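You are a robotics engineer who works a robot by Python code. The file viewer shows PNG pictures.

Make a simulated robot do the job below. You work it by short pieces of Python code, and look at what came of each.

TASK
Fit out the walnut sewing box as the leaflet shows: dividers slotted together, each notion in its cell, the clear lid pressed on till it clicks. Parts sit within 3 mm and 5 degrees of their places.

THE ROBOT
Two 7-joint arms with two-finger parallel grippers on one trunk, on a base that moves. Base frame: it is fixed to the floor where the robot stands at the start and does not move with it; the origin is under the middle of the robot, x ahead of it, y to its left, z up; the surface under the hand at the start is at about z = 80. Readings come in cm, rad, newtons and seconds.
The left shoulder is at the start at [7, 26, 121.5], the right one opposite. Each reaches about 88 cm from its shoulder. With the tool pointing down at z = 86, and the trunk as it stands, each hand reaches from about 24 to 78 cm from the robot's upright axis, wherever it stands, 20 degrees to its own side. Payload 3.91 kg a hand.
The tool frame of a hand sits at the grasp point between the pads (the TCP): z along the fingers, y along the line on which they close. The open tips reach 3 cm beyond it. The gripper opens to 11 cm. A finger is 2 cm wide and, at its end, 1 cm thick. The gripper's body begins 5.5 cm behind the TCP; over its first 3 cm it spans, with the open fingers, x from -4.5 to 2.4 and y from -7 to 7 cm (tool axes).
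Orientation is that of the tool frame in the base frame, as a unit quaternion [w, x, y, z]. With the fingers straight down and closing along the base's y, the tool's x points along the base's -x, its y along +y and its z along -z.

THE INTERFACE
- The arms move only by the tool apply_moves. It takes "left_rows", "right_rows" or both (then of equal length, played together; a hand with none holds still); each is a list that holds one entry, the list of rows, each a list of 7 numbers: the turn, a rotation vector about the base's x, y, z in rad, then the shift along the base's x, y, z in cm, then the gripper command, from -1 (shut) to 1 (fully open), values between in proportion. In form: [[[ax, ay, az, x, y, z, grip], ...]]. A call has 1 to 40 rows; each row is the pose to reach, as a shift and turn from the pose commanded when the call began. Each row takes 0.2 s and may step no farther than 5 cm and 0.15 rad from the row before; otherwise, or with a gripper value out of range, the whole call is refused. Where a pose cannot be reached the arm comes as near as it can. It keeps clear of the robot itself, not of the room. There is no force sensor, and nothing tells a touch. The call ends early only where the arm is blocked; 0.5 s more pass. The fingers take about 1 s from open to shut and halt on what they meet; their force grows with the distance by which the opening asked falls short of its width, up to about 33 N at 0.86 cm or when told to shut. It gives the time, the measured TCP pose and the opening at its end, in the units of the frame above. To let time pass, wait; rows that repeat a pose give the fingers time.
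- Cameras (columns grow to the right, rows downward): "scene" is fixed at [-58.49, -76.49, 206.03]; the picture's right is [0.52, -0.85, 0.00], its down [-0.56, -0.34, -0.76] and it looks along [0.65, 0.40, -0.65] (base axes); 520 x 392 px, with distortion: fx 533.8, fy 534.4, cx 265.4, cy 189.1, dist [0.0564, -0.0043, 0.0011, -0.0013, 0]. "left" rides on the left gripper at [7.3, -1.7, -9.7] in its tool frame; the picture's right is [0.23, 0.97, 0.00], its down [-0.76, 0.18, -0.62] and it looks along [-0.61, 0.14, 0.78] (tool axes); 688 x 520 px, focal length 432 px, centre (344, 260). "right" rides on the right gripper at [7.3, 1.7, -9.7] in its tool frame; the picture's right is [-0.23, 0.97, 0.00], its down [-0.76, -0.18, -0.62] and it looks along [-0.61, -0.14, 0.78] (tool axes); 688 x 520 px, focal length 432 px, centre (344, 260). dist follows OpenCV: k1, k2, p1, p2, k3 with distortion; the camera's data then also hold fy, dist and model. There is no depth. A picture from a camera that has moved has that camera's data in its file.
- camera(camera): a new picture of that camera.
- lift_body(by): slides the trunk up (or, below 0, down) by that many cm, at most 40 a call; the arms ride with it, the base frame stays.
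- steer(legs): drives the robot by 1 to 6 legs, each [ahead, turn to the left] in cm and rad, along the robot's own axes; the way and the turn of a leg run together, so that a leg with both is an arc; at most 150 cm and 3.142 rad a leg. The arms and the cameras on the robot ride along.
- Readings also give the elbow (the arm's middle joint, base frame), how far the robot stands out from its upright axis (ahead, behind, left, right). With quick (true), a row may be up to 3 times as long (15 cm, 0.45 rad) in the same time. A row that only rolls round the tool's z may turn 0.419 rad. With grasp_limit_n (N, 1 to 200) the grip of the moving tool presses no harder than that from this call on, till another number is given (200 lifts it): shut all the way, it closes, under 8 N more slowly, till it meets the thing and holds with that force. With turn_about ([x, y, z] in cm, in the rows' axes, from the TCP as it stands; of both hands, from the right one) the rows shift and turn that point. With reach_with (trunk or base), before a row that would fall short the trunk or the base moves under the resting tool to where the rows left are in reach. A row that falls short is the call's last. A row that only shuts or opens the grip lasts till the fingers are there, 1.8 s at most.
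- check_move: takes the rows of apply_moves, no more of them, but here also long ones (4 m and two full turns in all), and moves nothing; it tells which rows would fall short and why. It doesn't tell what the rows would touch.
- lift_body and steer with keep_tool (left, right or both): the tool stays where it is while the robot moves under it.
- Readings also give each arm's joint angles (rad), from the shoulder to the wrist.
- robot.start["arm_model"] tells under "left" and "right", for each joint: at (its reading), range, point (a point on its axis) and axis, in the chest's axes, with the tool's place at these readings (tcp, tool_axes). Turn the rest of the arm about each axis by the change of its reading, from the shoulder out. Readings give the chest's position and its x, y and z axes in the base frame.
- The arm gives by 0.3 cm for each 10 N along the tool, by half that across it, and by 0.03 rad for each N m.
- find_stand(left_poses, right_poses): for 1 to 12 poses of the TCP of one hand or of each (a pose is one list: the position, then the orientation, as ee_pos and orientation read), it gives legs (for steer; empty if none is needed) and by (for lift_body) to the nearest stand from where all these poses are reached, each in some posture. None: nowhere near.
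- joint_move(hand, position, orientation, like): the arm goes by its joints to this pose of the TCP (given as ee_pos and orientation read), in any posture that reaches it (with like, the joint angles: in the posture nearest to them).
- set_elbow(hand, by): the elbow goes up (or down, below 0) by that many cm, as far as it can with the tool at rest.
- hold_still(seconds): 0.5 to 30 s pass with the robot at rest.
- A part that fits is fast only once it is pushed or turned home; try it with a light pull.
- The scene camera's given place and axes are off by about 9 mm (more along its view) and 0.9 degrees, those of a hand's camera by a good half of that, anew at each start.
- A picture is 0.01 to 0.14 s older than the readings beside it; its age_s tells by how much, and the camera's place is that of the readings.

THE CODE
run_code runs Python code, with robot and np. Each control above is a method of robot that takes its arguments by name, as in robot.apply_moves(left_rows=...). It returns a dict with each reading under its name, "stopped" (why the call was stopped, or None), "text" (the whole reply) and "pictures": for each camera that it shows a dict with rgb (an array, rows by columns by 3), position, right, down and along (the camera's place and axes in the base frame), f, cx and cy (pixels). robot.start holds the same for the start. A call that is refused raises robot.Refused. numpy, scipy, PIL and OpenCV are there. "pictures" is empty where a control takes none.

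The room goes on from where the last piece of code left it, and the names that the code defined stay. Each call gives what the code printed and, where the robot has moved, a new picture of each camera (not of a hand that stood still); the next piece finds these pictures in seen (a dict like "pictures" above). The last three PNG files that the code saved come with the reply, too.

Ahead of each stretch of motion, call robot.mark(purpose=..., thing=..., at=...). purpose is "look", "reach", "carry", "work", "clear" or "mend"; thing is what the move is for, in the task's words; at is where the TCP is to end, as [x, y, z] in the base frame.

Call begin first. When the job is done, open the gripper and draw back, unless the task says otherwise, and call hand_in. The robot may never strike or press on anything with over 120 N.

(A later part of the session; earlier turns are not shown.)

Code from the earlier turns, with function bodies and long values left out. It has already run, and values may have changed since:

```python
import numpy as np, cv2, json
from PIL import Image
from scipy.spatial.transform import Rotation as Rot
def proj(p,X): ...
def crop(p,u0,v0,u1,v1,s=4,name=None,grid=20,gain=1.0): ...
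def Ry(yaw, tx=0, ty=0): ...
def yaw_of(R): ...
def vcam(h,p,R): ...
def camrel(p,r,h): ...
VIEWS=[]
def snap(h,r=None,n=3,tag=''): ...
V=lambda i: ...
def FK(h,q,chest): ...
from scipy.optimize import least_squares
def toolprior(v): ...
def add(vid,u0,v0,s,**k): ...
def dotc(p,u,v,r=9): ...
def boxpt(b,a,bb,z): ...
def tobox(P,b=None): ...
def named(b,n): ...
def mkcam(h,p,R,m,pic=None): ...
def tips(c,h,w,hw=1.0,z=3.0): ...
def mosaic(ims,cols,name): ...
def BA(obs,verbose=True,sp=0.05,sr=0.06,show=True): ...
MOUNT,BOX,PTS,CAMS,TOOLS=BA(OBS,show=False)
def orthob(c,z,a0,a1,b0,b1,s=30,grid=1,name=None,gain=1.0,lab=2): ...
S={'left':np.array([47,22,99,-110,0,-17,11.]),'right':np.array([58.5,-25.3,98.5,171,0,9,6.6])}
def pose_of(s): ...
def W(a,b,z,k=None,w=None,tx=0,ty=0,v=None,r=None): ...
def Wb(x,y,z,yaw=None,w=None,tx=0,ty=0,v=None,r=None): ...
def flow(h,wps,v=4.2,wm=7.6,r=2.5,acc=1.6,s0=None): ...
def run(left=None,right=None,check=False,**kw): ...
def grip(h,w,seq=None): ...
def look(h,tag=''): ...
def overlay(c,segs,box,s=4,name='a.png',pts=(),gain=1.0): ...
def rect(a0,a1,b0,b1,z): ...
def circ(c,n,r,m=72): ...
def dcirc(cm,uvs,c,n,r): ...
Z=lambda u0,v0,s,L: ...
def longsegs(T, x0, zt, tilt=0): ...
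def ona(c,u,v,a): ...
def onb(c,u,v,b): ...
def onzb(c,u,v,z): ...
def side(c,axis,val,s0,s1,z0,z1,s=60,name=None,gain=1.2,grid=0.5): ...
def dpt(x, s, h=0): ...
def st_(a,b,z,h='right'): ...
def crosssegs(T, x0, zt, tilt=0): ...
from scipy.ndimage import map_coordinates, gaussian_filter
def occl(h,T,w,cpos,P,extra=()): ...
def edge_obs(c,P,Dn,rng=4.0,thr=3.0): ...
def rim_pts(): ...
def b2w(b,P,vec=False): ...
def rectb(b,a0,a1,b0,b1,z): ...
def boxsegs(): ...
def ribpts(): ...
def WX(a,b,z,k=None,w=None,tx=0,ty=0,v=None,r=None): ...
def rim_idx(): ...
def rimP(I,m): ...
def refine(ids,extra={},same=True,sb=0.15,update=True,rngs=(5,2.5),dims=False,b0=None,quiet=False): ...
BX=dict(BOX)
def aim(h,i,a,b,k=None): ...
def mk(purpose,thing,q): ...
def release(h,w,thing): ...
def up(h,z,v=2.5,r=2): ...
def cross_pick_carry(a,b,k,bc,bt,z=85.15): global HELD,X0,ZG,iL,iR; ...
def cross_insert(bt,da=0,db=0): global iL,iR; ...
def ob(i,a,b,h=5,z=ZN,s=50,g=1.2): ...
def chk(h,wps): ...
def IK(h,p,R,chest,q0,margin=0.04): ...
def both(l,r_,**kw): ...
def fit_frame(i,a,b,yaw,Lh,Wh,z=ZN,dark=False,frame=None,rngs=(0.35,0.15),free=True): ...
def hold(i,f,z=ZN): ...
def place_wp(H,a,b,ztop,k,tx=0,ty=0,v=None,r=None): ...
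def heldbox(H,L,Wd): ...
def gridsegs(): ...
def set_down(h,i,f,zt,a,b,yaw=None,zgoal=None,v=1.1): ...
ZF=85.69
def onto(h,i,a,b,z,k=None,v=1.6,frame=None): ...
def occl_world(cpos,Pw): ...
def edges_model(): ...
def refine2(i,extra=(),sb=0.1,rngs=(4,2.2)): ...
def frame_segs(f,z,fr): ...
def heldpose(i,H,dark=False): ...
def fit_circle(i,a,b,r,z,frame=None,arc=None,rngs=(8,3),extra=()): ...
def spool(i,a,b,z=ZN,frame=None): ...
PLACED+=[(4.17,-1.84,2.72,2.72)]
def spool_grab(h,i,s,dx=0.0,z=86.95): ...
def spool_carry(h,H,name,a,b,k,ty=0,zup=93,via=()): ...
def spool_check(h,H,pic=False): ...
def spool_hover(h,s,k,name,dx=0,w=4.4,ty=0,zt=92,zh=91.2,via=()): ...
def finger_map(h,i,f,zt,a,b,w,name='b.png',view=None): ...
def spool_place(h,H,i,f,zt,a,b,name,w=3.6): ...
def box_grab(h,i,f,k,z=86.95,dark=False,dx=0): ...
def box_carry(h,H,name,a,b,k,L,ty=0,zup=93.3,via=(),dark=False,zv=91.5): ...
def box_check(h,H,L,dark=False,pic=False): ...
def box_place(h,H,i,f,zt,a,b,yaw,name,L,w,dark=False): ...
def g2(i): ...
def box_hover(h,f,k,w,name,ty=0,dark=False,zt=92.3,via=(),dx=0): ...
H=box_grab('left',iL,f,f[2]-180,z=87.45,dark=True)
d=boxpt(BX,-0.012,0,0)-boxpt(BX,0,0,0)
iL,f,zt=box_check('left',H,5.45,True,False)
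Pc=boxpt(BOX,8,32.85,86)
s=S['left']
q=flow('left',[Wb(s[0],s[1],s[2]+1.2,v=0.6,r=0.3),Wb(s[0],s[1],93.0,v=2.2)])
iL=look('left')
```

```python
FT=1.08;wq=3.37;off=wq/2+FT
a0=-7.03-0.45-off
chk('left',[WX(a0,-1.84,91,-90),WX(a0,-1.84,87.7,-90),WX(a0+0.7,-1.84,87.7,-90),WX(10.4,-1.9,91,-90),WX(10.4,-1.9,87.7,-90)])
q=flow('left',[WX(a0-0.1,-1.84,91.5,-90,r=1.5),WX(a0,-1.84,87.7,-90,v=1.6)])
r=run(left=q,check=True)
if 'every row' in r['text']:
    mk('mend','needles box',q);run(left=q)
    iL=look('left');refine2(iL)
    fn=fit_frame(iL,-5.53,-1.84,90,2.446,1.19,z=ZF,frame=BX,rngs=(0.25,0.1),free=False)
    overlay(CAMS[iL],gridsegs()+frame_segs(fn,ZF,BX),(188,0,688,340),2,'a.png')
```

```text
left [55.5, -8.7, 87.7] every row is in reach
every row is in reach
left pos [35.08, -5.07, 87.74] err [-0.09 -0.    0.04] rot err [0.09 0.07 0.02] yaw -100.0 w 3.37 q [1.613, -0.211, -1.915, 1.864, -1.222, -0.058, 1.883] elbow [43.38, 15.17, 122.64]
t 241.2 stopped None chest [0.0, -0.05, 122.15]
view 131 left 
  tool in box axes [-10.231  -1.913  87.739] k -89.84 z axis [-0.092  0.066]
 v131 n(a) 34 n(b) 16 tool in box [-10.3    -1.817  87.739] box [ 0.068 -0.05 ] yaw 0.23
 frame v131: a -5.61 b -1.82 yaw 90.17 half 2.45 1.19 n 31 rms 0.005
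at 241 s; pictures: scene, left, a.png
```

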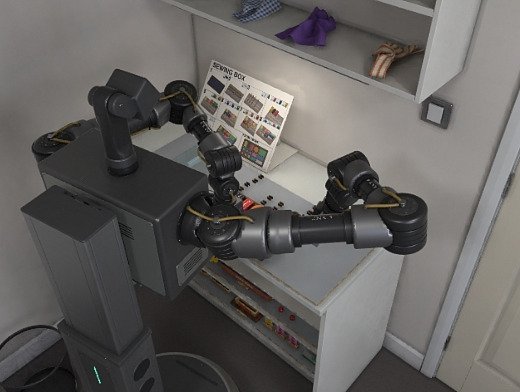

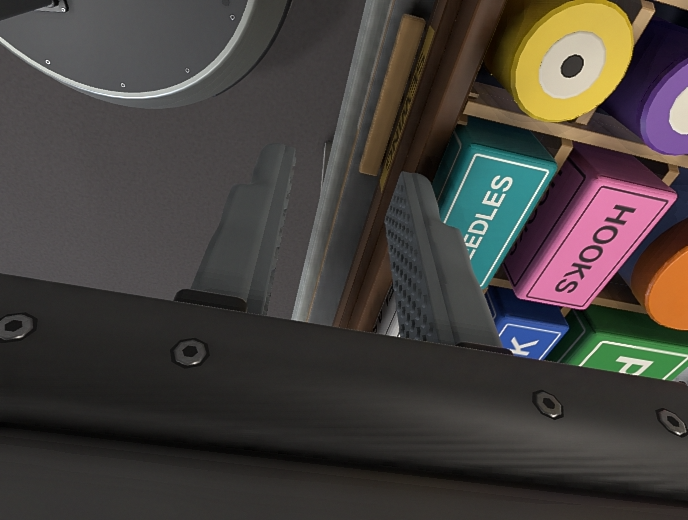

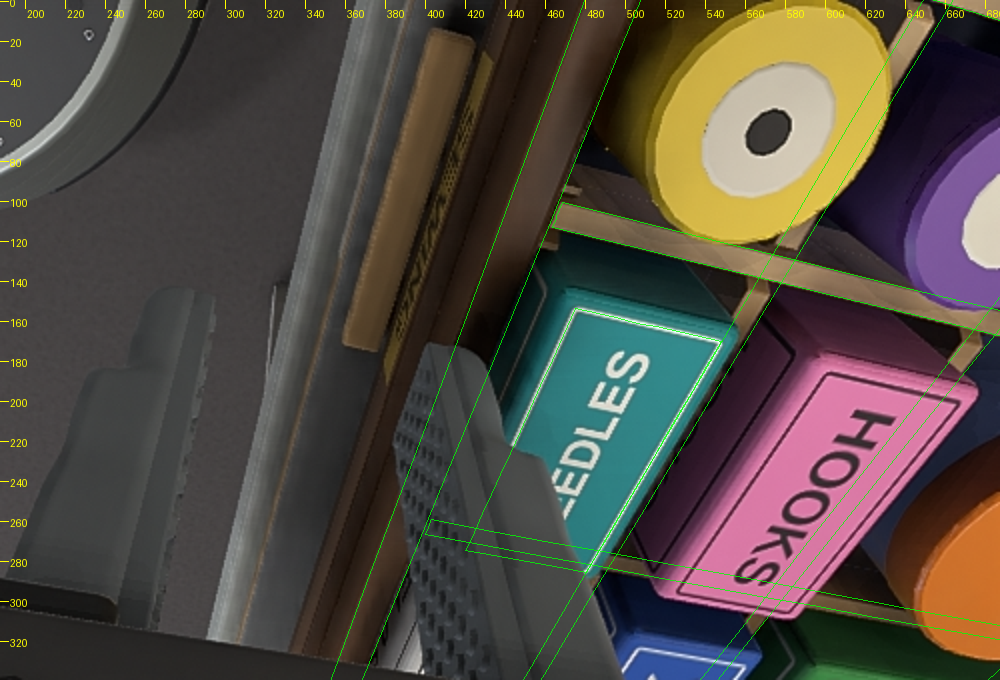

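```python
s=S['left'];d=boxpt(BX,0.68,0,0)-boxpt(BX,0,0,0)
q=flow('left',[Wb(s[0]+d[0],s[1]+d[1],s[2],v=0.3)]);run(left=q)
iL=look('left');refine2(iL)
fn=fit_frame(iL,-5.38,-1.84,90,2.446,1.19,z=ZF,frame=BX,rngs=(0.25,0.1),free=False)
fit_frame(iL,-1.25,-1.92,90,2.44,1.19,z=ZF,frame=BX,dark=True,rngs=(0.14,0.08),free=False)
overlay(CAMS[iL],gridsegs()+frame_segs(fn,ZF,BX),(188,0,688,340),2,'a.png')
```

```text
left pos [35.76, -5.13, 87.89] err [-0.08  0.06  0.19] rot err [0.01 0.16 0.02] yaw -100.0 w 3.37 q [1.614, -0.209, -1.915, 1.838, -1.22, -0.047, 1.857] elbow [43.22, 15.46, 122.8]
t 242.2 stopped None chest [0.0, -0.05, 122.15]
view 132 left 
  tool in box axes [-9.545 -1.899 87.819] k -89.82 z axis [-0.173  0.034]
 v132 n(a) 42 n(b) 9 tool in box [-9.594 -1.863 87.819] box [0.046 0.001] yaw 0.33
 frame v132: a -5.34 b -1.83 yaw 90.09 half 2.45 1.19 n 27 rms 0.007
 frame v132: a -1.32 b -1.91 yaw 90.09 half 2.44 1.19 n 56 rms 0.005
at 242 s; pictures: scene, left, a.png
```

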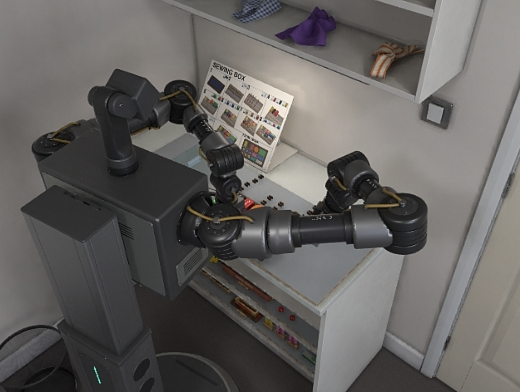

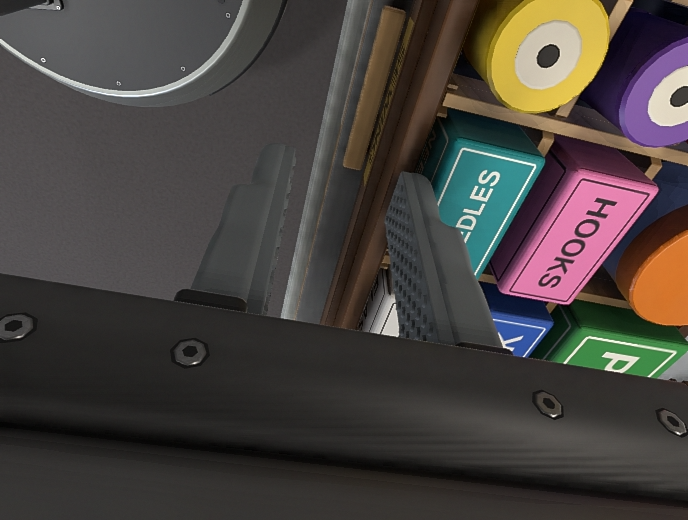

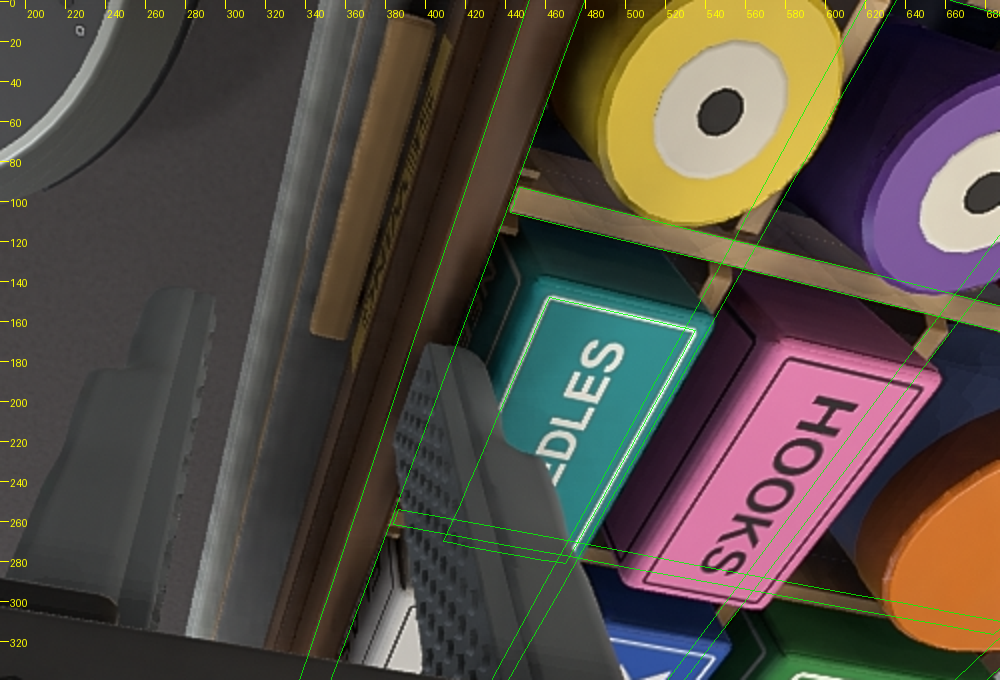

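```python
nrm=np.array([np.cos(np.radians(20)),-np.sin(np.radians(20))]);pt=np.array([4.39,-1.95])+nrm*(2.725+2.754+0.45)
c=tobox(S['left'][:3],BX)
q=flow('left',[WX(c[0]-0.3,c[1],90.8,v=1.8,r=1.2),WX(pt[0]+0.15,pt[1],90.8,-110,r=1.2),WX(pt[0],pt[1],87.7,-110,v=1.6)])
print(np.round([tobox(x[:3],BX) for x in q],2))
r=run(left=q,check=True)
if 'every row' in r['text']:
    mk('mend','orange tin',q);run(left=q)
    iL=look('left');refine2(iL)
    ft=fit_circle(iL,4.39,-1.95,2.72,ZF,frame=BX,rngs=(5,3))
    overlay(CAMS[iL],gridsegs(),(0,0,500,340),2,'a.png')
```

```text
[[-9.66 -1.85 88.96]
 [-9.1  -1.93 90.74]
 [-5.6  -2.3  90.8 ]
 [-1.43 -2.75 90.8 ]
 [ 2.73 -3.19 90.8 ]
 [ 6.87 -3.63 90.8 ]
 [ 9.85 -3.95 90.44]
 [10.01 -3.98 88.72]
 [ 9.96 -3.98 87.7 ]]
left hand would fall short: row 8, 9 (row 8: joint 2 at its end (1 is at the shoulder); short by 0.5 cm and 0.0 rad; the last pose is in reach with the trunk moved by -5.0 cm; with reach_with the robot looks for a place from which the rows are in reach)
at 242 s; pictures: scene
```

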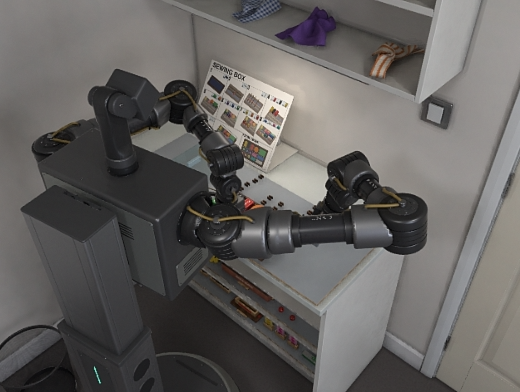

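```python
for ang,ty in[(0,0),(8,0),(15,0),(15,-6),(15,6),(20,-8),(20,8)]:
    nrm=np.array([np.cos(np.radians(ang)),-np.sin(np.radians(ang))]);pt=np.array([4.39,-1.95])+nrm*(2.725+2.754+0.45);p2=pt-nrm*0.8
    q=flow('left',[WX(c[0]-0.3,c[1],90.8,v=1.8,r=1.2),WX(pt[0]+0.15,pt[1],90.8,-90-ang,ty=ty,r=1.2),WX(pt[0],pt[1],87.7,-90-ang,ty=ty,v=1.6,r=0),WX(p2[0],p2[1],87.7,ty=ty)])
    print(ang,ty,end=' ');r=run(left=q,check=True)
```

```text
0 0 every row is in reach
8 0 every row is in reach
15 0 every row is in reach
15 -6 every row is in reach
15 6 left hand would fall short: row 7, 8, 9, 10 (row 7: joint 2, 5 at its end (1 is at the shoulder); short by 0.9 cm and 0.017 rad; no clear posture reaches the last pose from here; it does with the base 10.0 cm ahead and 0.0 to the left; it does with the tool turned by [-0.105, -0.244, -0.035] rad about the base axes; with reach_with the robot looks for a place from which the rows are in reach)
20 -8 every row is in reach
20 8 left hand would fall short: row 7, 8, 9, 10 (row 7: joint 2, 5 at its end (1 is at the shoulder); short by 1.7 cm and 0.035 rad; no clear posture reaches the last pose from here; it does with the base 10.0 cm ahead and 0.0 to the left; it does with the tool turned by [-0.122, -0.227, -0.035] rad about the base axes; with reach_with the robot looks for a place from which the rows are in reach)
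at 242 s; pictures: scene
```

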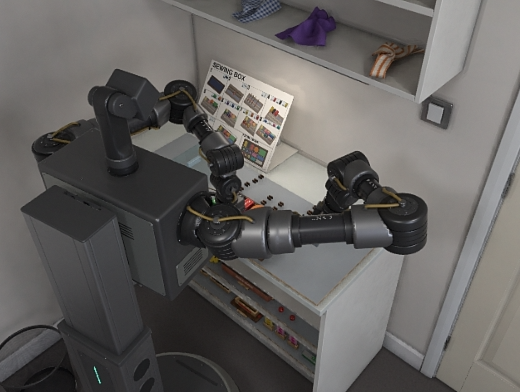

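```python
ang,ty=15,-5
nrm=np.array([np.cos(np.radians(ang)),-np.sin(np.radians(ang))]);pt=np.array([4.39,-1.95])+nrm*(2.725+2.754+0.45)
R=Ry(BX['yaw']-90-ang,0,ty);sh=Rot.from_euler('z',-BX['yaw'],degrees=True).apply(R.apply([0,0,2.2]))[:2];pt=pt-sh;print(sh,pt)
q=flow('left',[WX(c[0]-0.3,c[1],90.8,v=1.8,r=1.2),WX(pt[0]+0.15,pt[1],90.8,-90-ang,ty=ty,r=1.2),WX(pt[0],pt[1],87.75,-90-ang,ty=ty,v=1.6)])
r=run(left=q,check=True)
if 'every row' in r['text']:
    mk('mend','orange tin',q);run(left=q)
    iL=look('left');refine2(iL)
    ft=fit_circle(iL,4.39,-1.95,2.72,ZF,frame=BX,rngs=(5,3))
    overlay(CAMS[iL],gridsegs(),(0,0,500,340),2,'a.png')
```

```text
[-0.05  -0.185] [10.167 -3.299]
every row is in reach
left pos [54.97, -9.88, 87.82] err [-0.03  0.1   0.07] rot err [0.03 0.06 0.15] yaw -114.7 w 3.37 q [1.628, -0.351, -2.133, 0.927, -1.042, 0.435, 0.949] elbow [41.58, 10.44, 122.18]
t 244.4 stopped None chest [0.13, -0.01, 121.88]
view 133 left 
  tool in box axes [10.202 -3.152 87.807] k 255.40 z axis [-1.312 -4.824]
 v133 n(a) 30 n(b) 13 tool in box [10.135 -3.117 87.811] box [ 0.052 -0.058] yaw 0.24
 circle v133 a 4.52 b -1.94 r 2.70 n 38 rms 0.025
at 244 s; pictures: scene, left, a.png
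```

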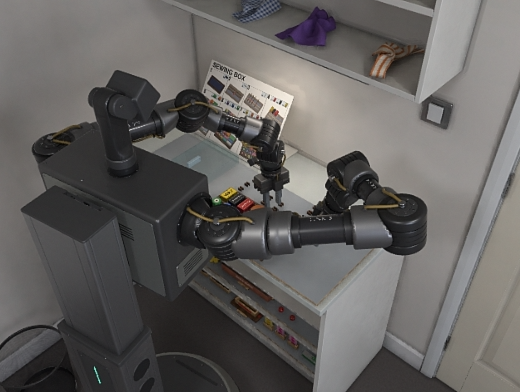

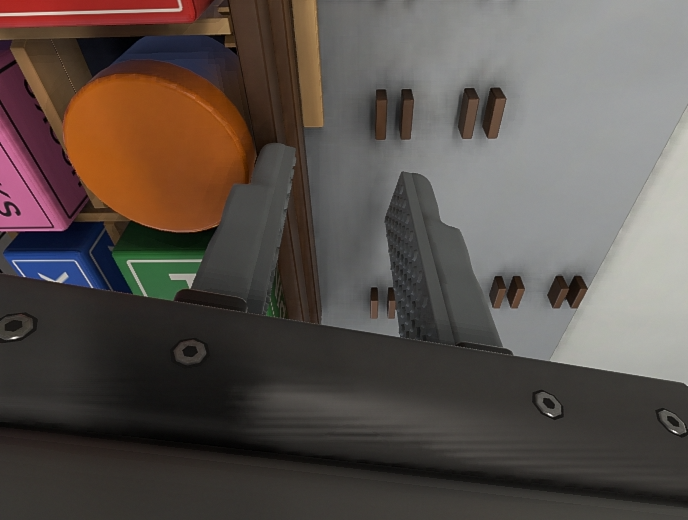

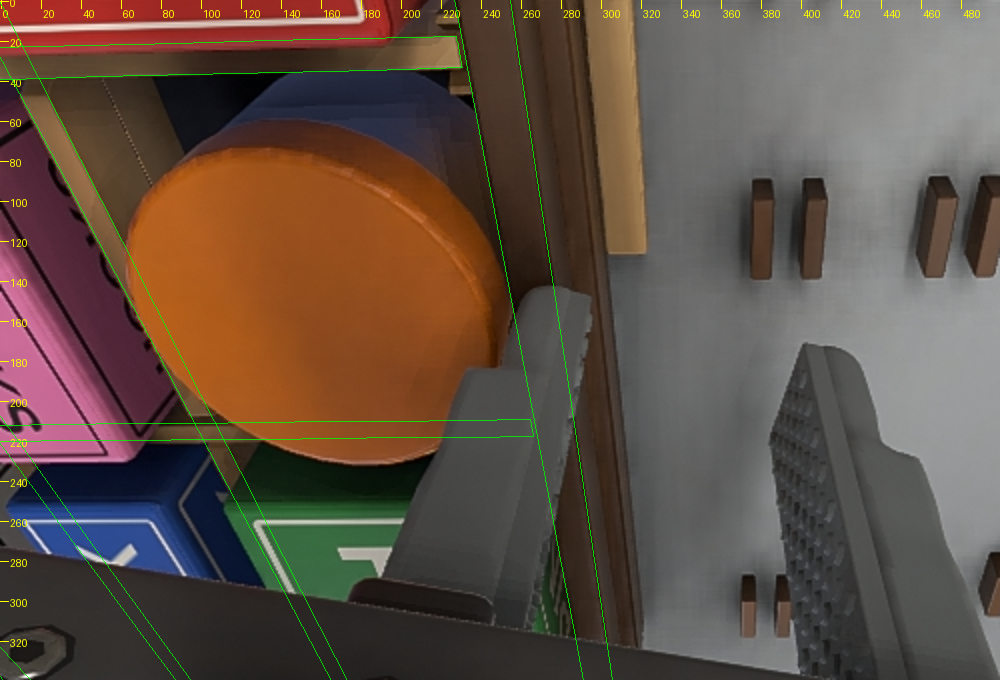

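```python
s=S['left'];d=boxpt(BX,*(-nrm*0.65),0)-boxpt(BX,0,0,0)
f0=fit_frame(iL,4.09,-9.46,90,3.45,2.42,z=ZF,frame=BX,rngs=(0.25,0.1),free=False)
q=flow('left',[Wb(s[0]+d[0],s[1]+d[1],s[2],ty=s[5],v=0.3)]);run(left=q)
iL=look('left');refine2(iL)
ft=fit_circle(iL,4.2,-1.9,2.72,ZF,frame=BX,rngs=(5,3))
p,R=TOOLS[iL];pp=tobox(p+R.apply([0,0,2.2]),BX)[:2];print('tin from the finger contact: along normal',(pp-[4.12,-1.84])@nrm-2.725-2.754)
th=np.linspace(0,2*np.pi,40)
overlay(CAMS[iL],gridsegs()+[[boxpt(BX,4.12+2.72*np.cos(t),-1.84+2.72*np.sin(t),ZF) for t in th]],(0,0,500,340),2,'a.png')
```

```text
frame v133: a 4.09 b -9.48 yaw 89.68 half 3.45 2.42 n 4 rms 0.000
left pos [54.28, -9.79, 87.87] err [-0.14 -0.09  0.12] rot err [-0.   -0.1   0.15] yaw -114.7 w 3.37 q [1.635, -0.33, -2.108, 0.984, -1.045, 0.398, 0.974] elbow [42.02, 11.14, 122.57]
t 245.4 stopped None chest [0.12, -0.02, 121.88]
view 134 left 
  tool in box axes [ 9.536 -3.129 87.871] k 255.37 z axis [-1.12  -4.831]
 v134 n(a) 43 n(b) 14 tool in box [ 9.417 -3.08  87.876] box [ 0.094 -0.075] yaw 0.20
 circle v134 a 4.23 b -1.85 r 2.71 n 35 rms 0.011
tin from the finger contact: along normal -0.03596287886640415
at 245 s; pictures: scene, left, a.png
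```

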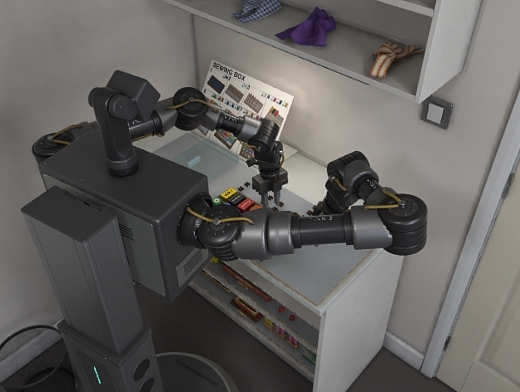

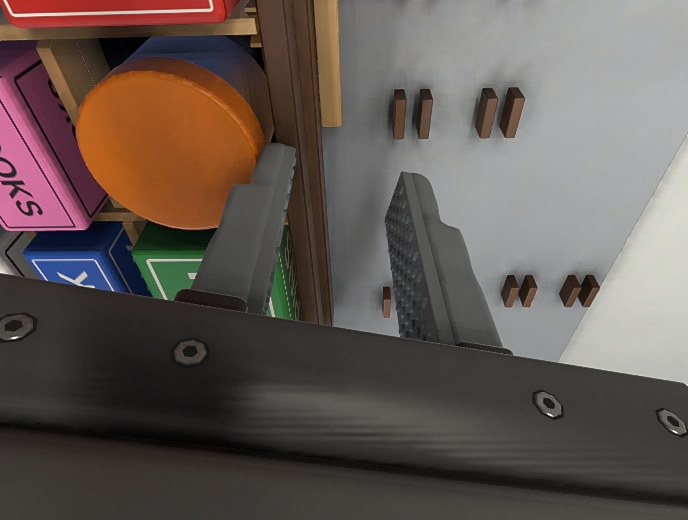

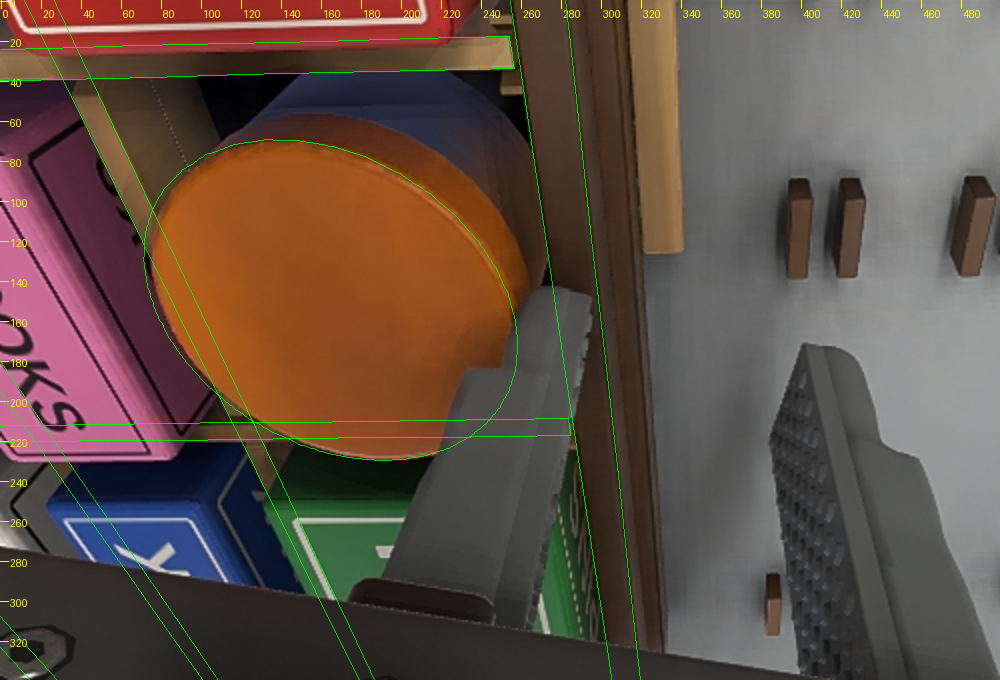

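```python
def enh(im,lo=1,hi=99):
    a=np.asarray(im).astype(float);l,h=np.percentile(a,[lo,hi]);return Image.fromarray(np.clip((a-l)/(h-l)*255,0,255).astype(np.uint8))
crop(V(5),180,0,688,300,2,'a.png',gain=1.2)
crop(V(0),100,0,620,300,2,'b.png',gain=1.2)
mosaic([Image.fromarray(V(i)['rgb'][:380]) for i in (7,55,78,115,119,124)],2,'c.png')
```

```text
at 245 s; pictures: a.png, b.png, c.png
```

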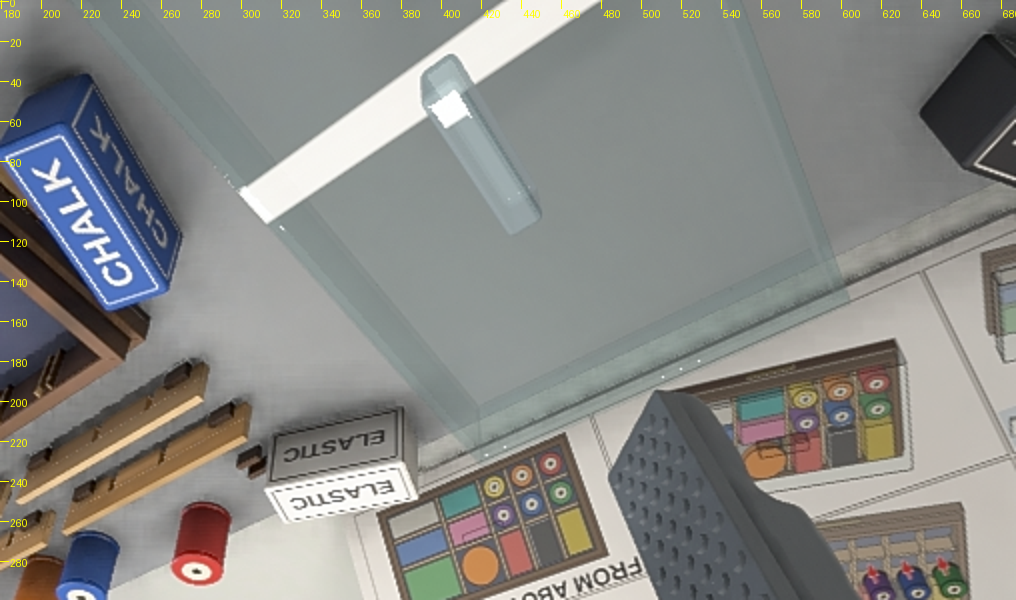

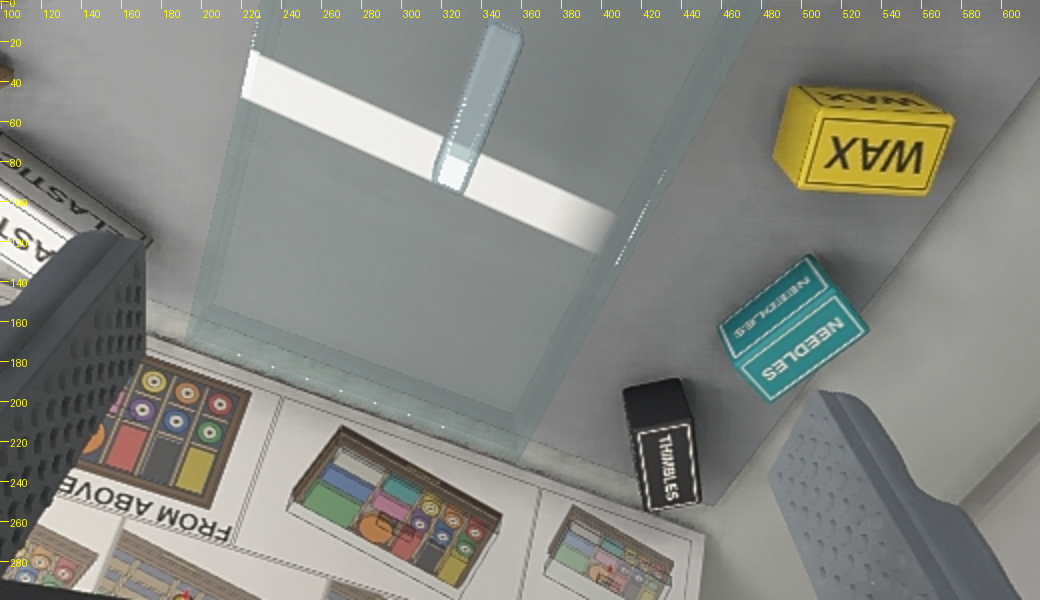

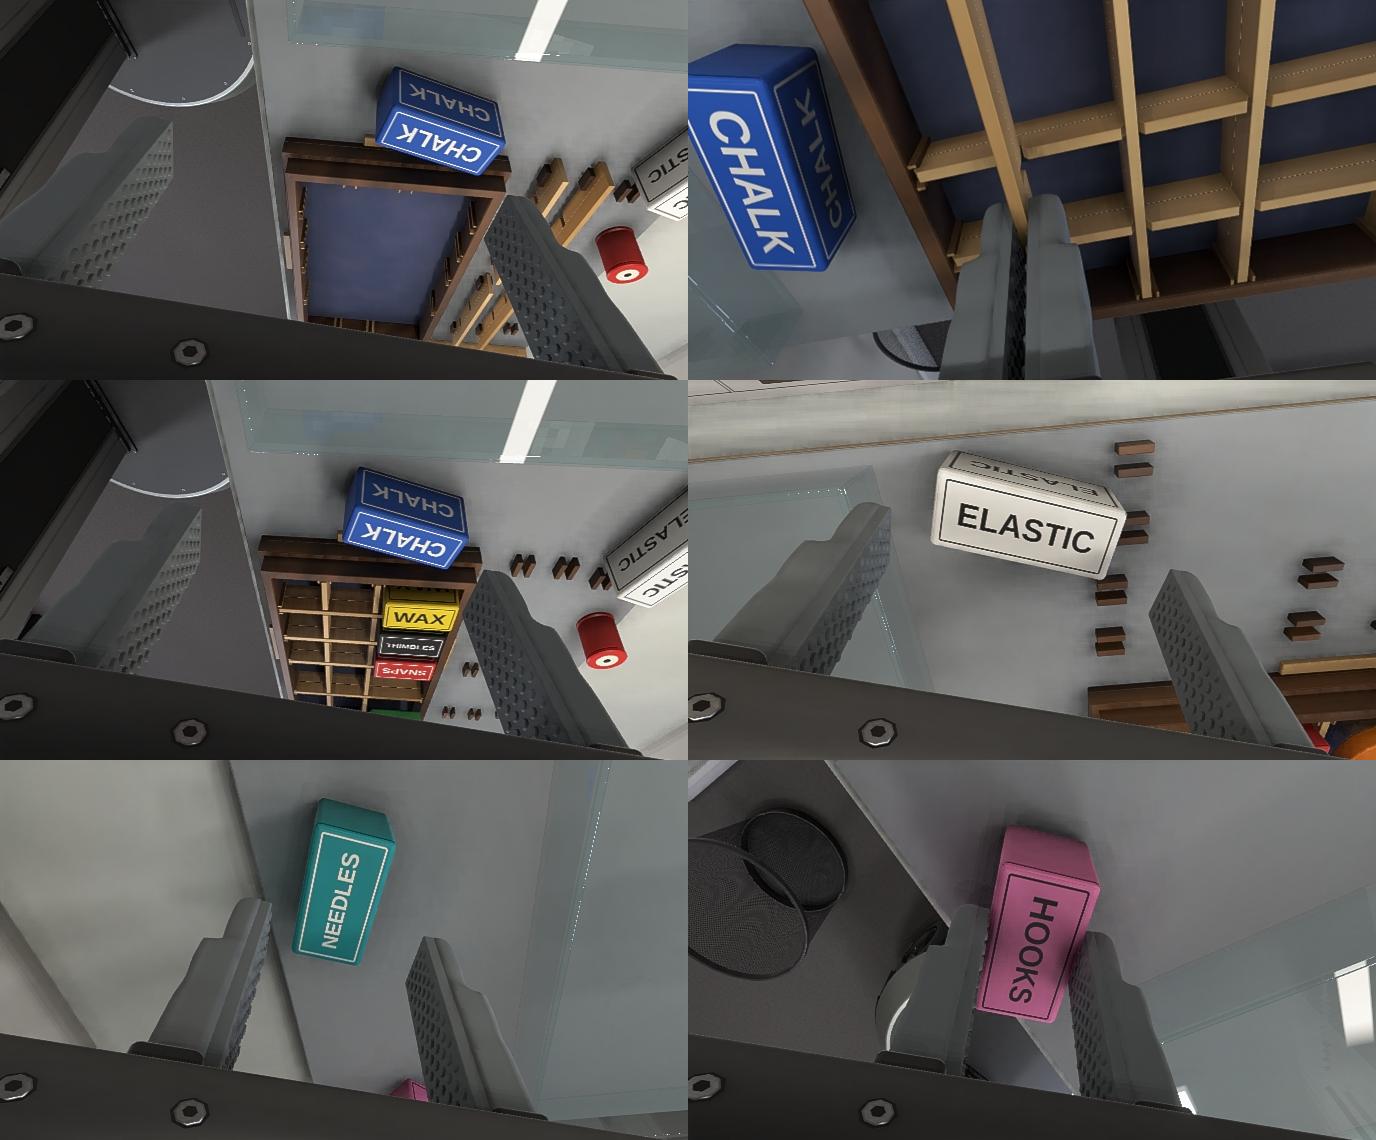

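```python
LID=dict(a=8.0,b=32.85,yaw=0.,L=14.65,W=8.35,z0=80.96,z1=84.8,hl=3.0,hw=0.65,hz=87.4)
def lidframe(l):
    p=boxpt(BOX,l['a'],l['b'],0);return dict(x=p[0],y=p[1],yaw=BOX['yaw']+l['yaw'])
def lidsegs(l):
    F=lidframe(l);s=[rectb(F,-l['L'],l['L'],-l['W'],l['W'],z) for z in(l['z0'],l['z1'])]+[rectb(F,-l['hl'],l['hl'],-l['hw'],l['hw'],z) for z in(l['z1'],l['hz'])]
    s+=[[boxpt(F,sa*l['L'],sb*l['W'],z) for z in(l['z0'],l['z1'])] for sa in(-1,1) for sb in(-1,1)]
    return s
def ov(i,segs,box,s=2,lo=2,hi=90):
    c=dict(CAMS[i]);u0,v0,u1,v1=box;a=c['rgb'].astype(float);l,h=np.percentile(a[v0:v1,u0:u1],[lo,hi]);c['rgb']=np.clip((a-l)/(h-l+1)*230+10,0,255).astype(np.uint8)
    return overlay(c,segs,box,s,None)
ov(5,lidsegs(LID),(200,0,640,260),3,20,80).save('a.png');ov(0,lidsegs(LID),(160,0,500,260),3,20,80).save('b.png')
mosaic([ov(123,lidsegs(LID),(360,40,688,380),2,20,90),ov(119,lidsegs(LID),(360,0,688,380),2,20,90),ov(78,lidsegs(LID),(220,0,548,120),2,20,90),ov(115,lidsegs(LID),(0,60,328,330),2,20,80)],2,'c.png')
```

```text
at 245 s; pictures: a.png, b.png, c.png
```

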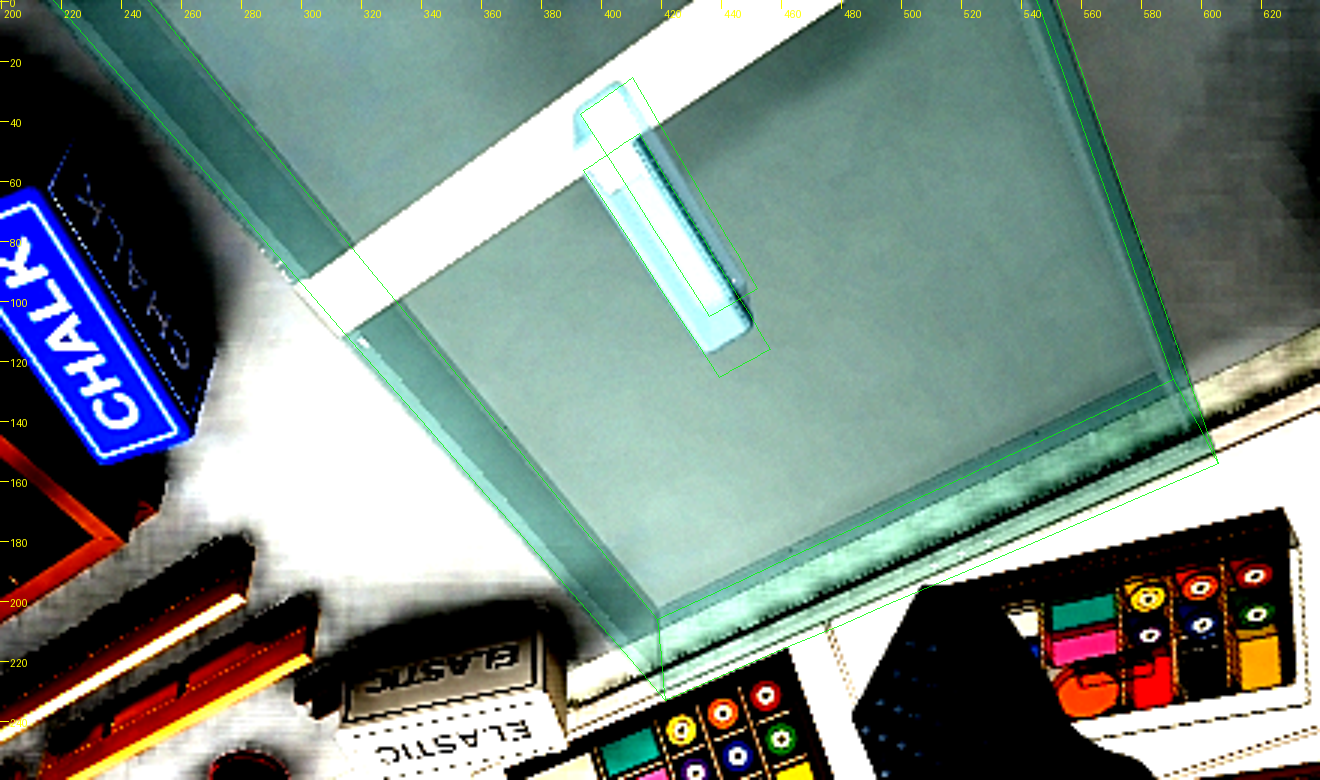

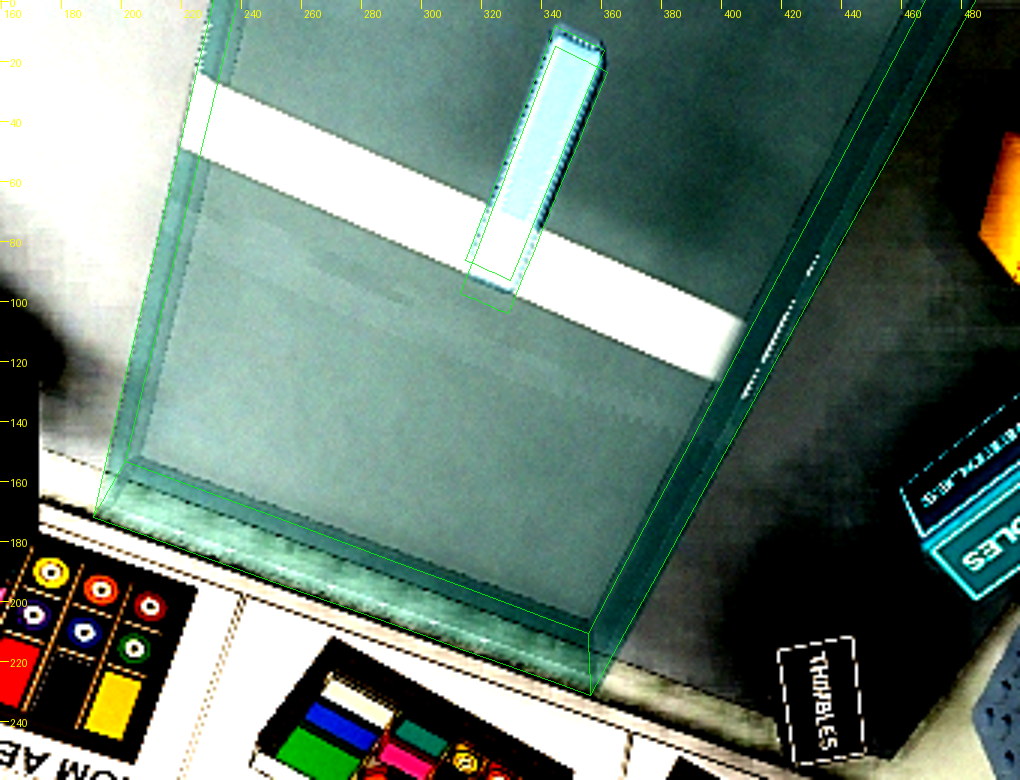

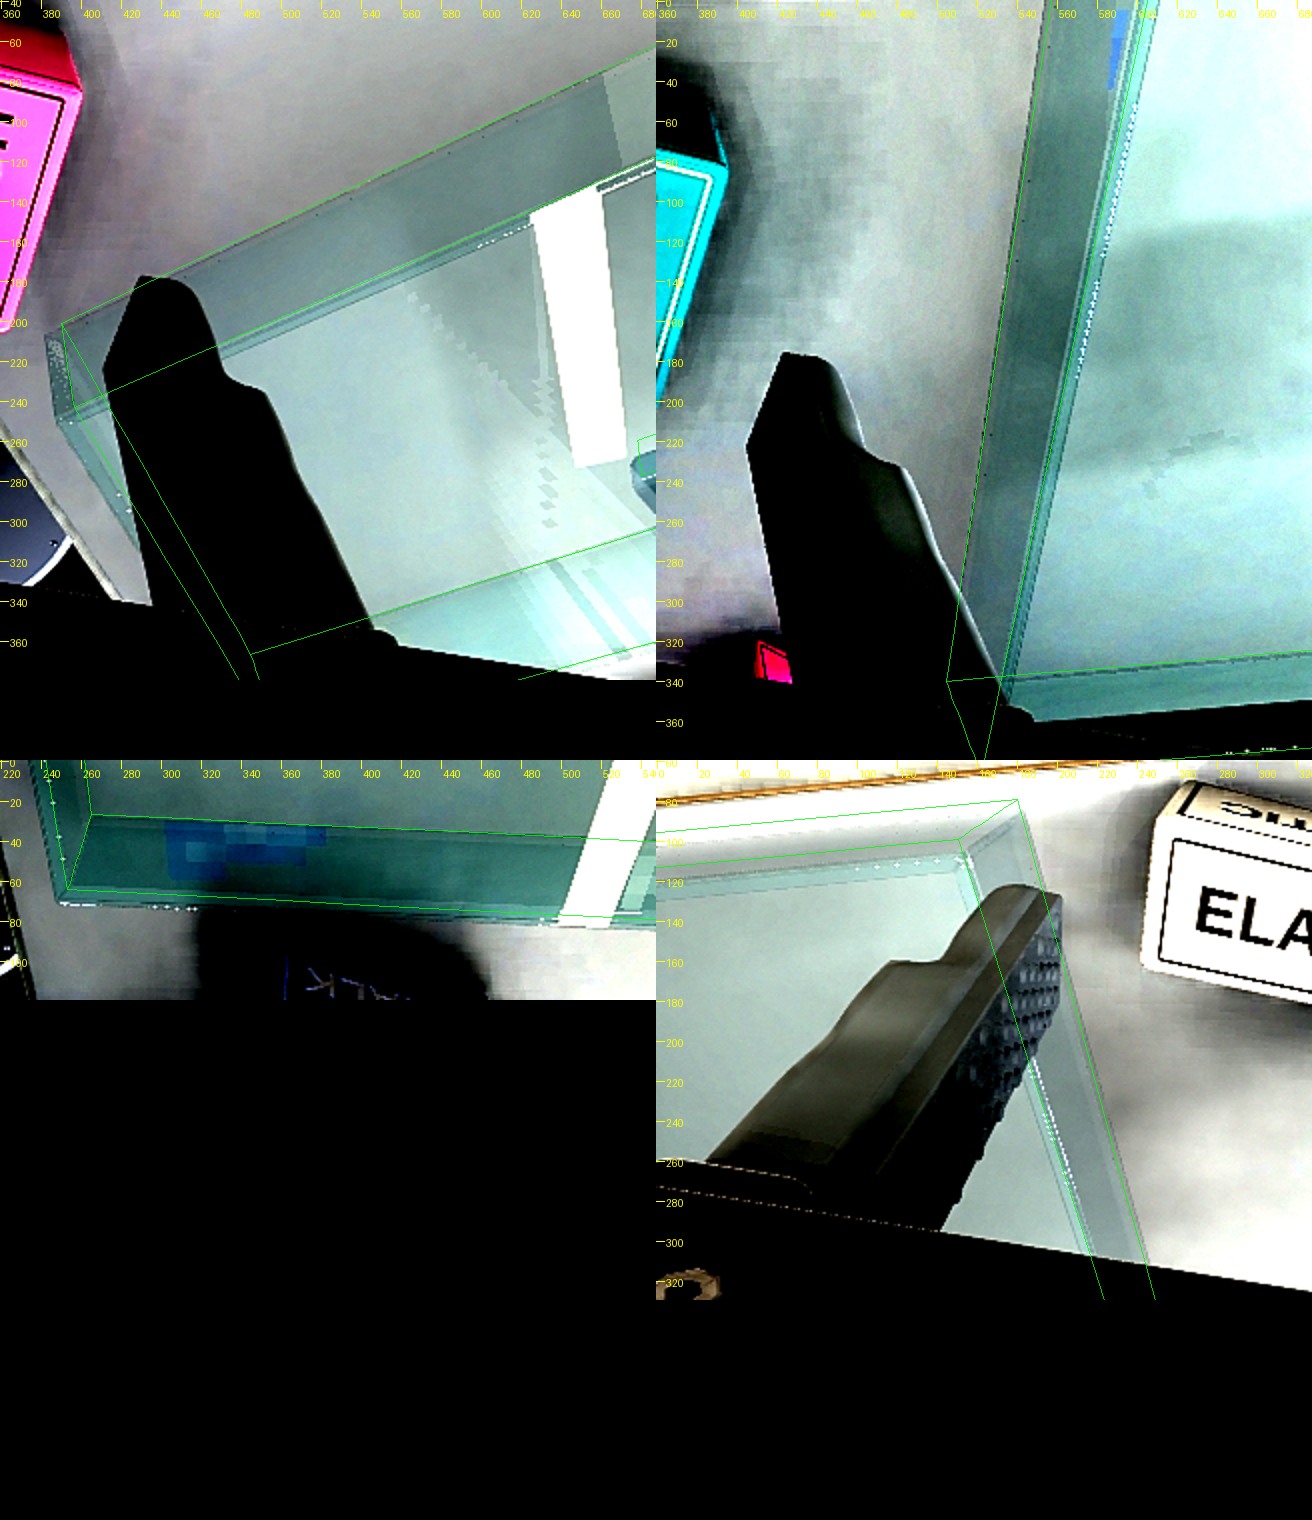

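```python
from scipy.spatial import ConvexHull
CORN=np.array([[sa,sb,sz] for sa in(-1,1) for sb in(-1,1) for sz in(0,1)])
def lidpts(l,U):
    F=lidframe(l);return np.moveaxis(boxpt(F,U[...,0]*l['L'],U[...,1]*l['W'],l['z0']+U[...,2]*(l['z1']-l['z0'])),0,-1)
def sil_edges(l,cpos):
    F=lidframe(l);c=tobox(cpos,F);vis={}
    vis[(0,1)]=c[0]>l['L'];vis[(0,-1)]=c[0]<-l['L'];vis[(1,1)]=c[1]>l['W'];vis[(1,-1)]=c[1]<-l['W'];vis[(2,1)]=True;vis[(2,0)]=False
    E=[]
    for f1 in vis:
        for f2 in vis:
            if f1[0]<f2[0] and vis[f1]!=vis[f2]:
                ax=3-f1[0]-f2[0];n=40 if ax==0 else 24 if ax==1 else 6;U=np.zeros((n,3));U[:,f1[0]]=f1[1];U[:,f2[0]]=f2[1];U[:,ax]=np.linspace(-.95,.95,n) if ax<2 else np.linspace(.15,.85,n)
                D=np.zeros((n,3));D[:,ax]=1;E.append((U,D))
    return np.concatenate([e[0] for e in E]),np.concatenate([e[1] for e in E])
def tint(c):
    a=gaussian_filter(c['rgb'].astype(float),(0.7,0.7,0))+3;return np.log(a[...,1]/a[...,0]),a
def lid_obs(i,l,rng=8):
    c=CAMS[i];v=VIEWS[i];U,D=sil_edges(l,c['position']);P=lidpts(l,U);uv=proj(c,P);t=proj(c,lidpts(l,U+D*0.01))-uv;t/=np.linalg.norm(t,axis=1,keepdims=True)+1e-9;n=np.c_[-t[:,1],t[:,0]]
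    Ui=U*[0.97,0.97,0.9]+[0,0,0.05];sg=np.sign(((proj(c,lidpts(l,Ui))-uv)*n).sum(1));n*=sg[:,None]
    ok=(uv[:,0]>rng+6)&(uv[:,0]<682-rng)&(uv[:,1]>rng+6)&(uv[:,1]<514-rng)&~occl(v['h'],TOOLS[i],v['w'],c['position'],P)
    if ok.sum()<6:return None
    T,a=tint(c);ss=np.arange(-rng-3,rng+3.01,0.25);pr=0;col=0
    for al in(-4,-2,0,2,4):
        g=uv[:,None]+n[:,None]*ss[None,:,None]+t[:,None]*al;pr=pr+map_coordinates(T,[g[...,1],g[...,0]],order=1,mode='nearest')/5;col=col+map_coordinates(a[...,1],[g[...,1],g[...,0]],order=1,mode='nearest')/5
    G=pr[:,12:]-pr[:,:-12];sm=ss[6:-6]
    k=np.array([np.argmax((g>0.6*g.max())&(np.r_[g[1:],-9]<=g)) for g in G]);ii=np.arange(len(U));best=G[ii,k]
    w=np.clip(G-0.5*best[:,None],0,None)*(np.abs(np.arange(G.shape[1])[None]-k[:,None])<8);off=(w*sm).sum(1)/(w.sum(1)+1e-9)
    ok&=(best>0.02)&(best<0.16)&(np.abs(pr[:,:8].mean(1)-0.01)<0.05)&(col.min(1)>55)&(k>1)&(k<len(sm)-2)
    return (U[ok],(uv+n*off[:,None])[ok],n[ok]) if ok.sum()>=5 else None
l=dict(LID);l['a']=7.5;l['z1']=85.0
OB={}
for i in CAMS:
    try:o=lid_obs(i,l)
    except Exception as e: print(i,e);o=None
    if o is not None:OB[i]=o
print({i:len(o[0]) for i,o in OB.items()})
```

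```text
{3: 20, 5: 59, 6: 16, 7: 27, 0: 68, 2: 23, 13: 27, 15: 28, 17: 27, 19: 27, 23: 27, 25: 27, 27: 28, 29: 27, 31: 27, 35: 27, 37: 27, 39: 27, 42: 27, 44: 27, 46: 29, 48: 8, 49: 27, 51: 27, 53: 29, 55: 14, 56: 27, 57: 7, 58: 27, 63: 10, 68: 18, 70: 10, 72: 10, 78: 33, 87: 7, 89: 11, 95: 12, 99: 6, 105: 19, 106: 8, 107: 6, 123: 23, 124: 9}
at 245 s; pictures: none, as the robot has not moved
```

```python
def fit_lid(l,ids,keys=('a','b','yaw','L','W','z1'),rngs=(7,4),pri=None,show=True):
    l=dict(l)
    for rng in rngs:
        OB={i:lid_obs(i,l,rng) for i in ids};OB={i:o for i,o in OB.items() if o is not None};I_=list(OB)
        def un(x):
            m=dict(l)
            for k,v in zip(keys,x):m[k]=l[k]+v
            return m
        def camd(i,y):
            v=VIEWS[i];T=(TOOLS[i][0]+y[:3],Rot.from_rotvec(np.radians(y[3:]))*TOOLS[i][1]);return mkcam(v['h'],*T,MOUNT[v['h']],V(i))
        def res(x,raw=False):
            m=un(x);out=[];nk=len(keys)
            for j,i in enumerate(I_):
                U,uv,n=OB[i];rr=((proj(camd(i,x[nk+6*j:nk+6*j+6]),lidpts(m,U))-uv)*n).sum(1)
                out.append(rr if raw else np.sign(rr)*0.7*np.sqrt(np.log1p((rr/0.7)**2))/0.7)
            if raw:return out
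            return np.r_[np.concatenate(out),x[nk:]/np.tile([.06]*3+[.08]*3,len(I_)),x[:nk]/2]
        s=least_squares(res,np.zeros(len(keys)+6*len(I_)));rr=res(s.x,True);l=un(s.x)
    C=np.linalg.inv(s.jac.T@s.jac)
    if show:print({k:'%.2f±%.2f'%(l[k],np.sqrt(C[j,j])) for j,k in enumerate(keys)});print({i:(len(r),round(float(np.median(np.abs(r))),2)) for i,r in zip(I_,rr)})
    return l
l=fit_lid(l,[0,5,7,13,55,63,68,70,78,87,89,95,105,115,119,120,123,124])
mosaic([ov(123,lidsegs(l),(360,40,688,380),2,20,99),ov(68,lidsegs(l),(330,0,688,380),2,20,99),ov(78,lidsegs(l),(220,0,548,120),2,20,99),ov(115,lidsegs(l),(0,60,328,330),2,20,95)],2,'c.png')
ov(5,lidsegs(l),(200,0,640,260),3,5,92).save('a.png')
```

```text
{'a': '7.60±0.02', 'b': '32.76±0.02', 'yaw': '0.49±0.04', 'L': '14.71±0.02', 'W': '8.36±0.01', 'z1': '84.89±0.03'}
{0: (70, 0.09), 5: (62, 0.08), 7: (28, 0.07), 13: (28, 0.07), 55: (15, 0.12), 63: (11, 0.33), 68: (19, 0.57), 70: (9, 0.32), 78: (33, 0.16), 87: (8, 0.13), 89: (11, 0.75), 95: (12, 0.15), 105: (17, 0.32), 123: (23, 0.38), 124: (8, 0.25)}
at 245 s; pictures: c.png, a.png
```

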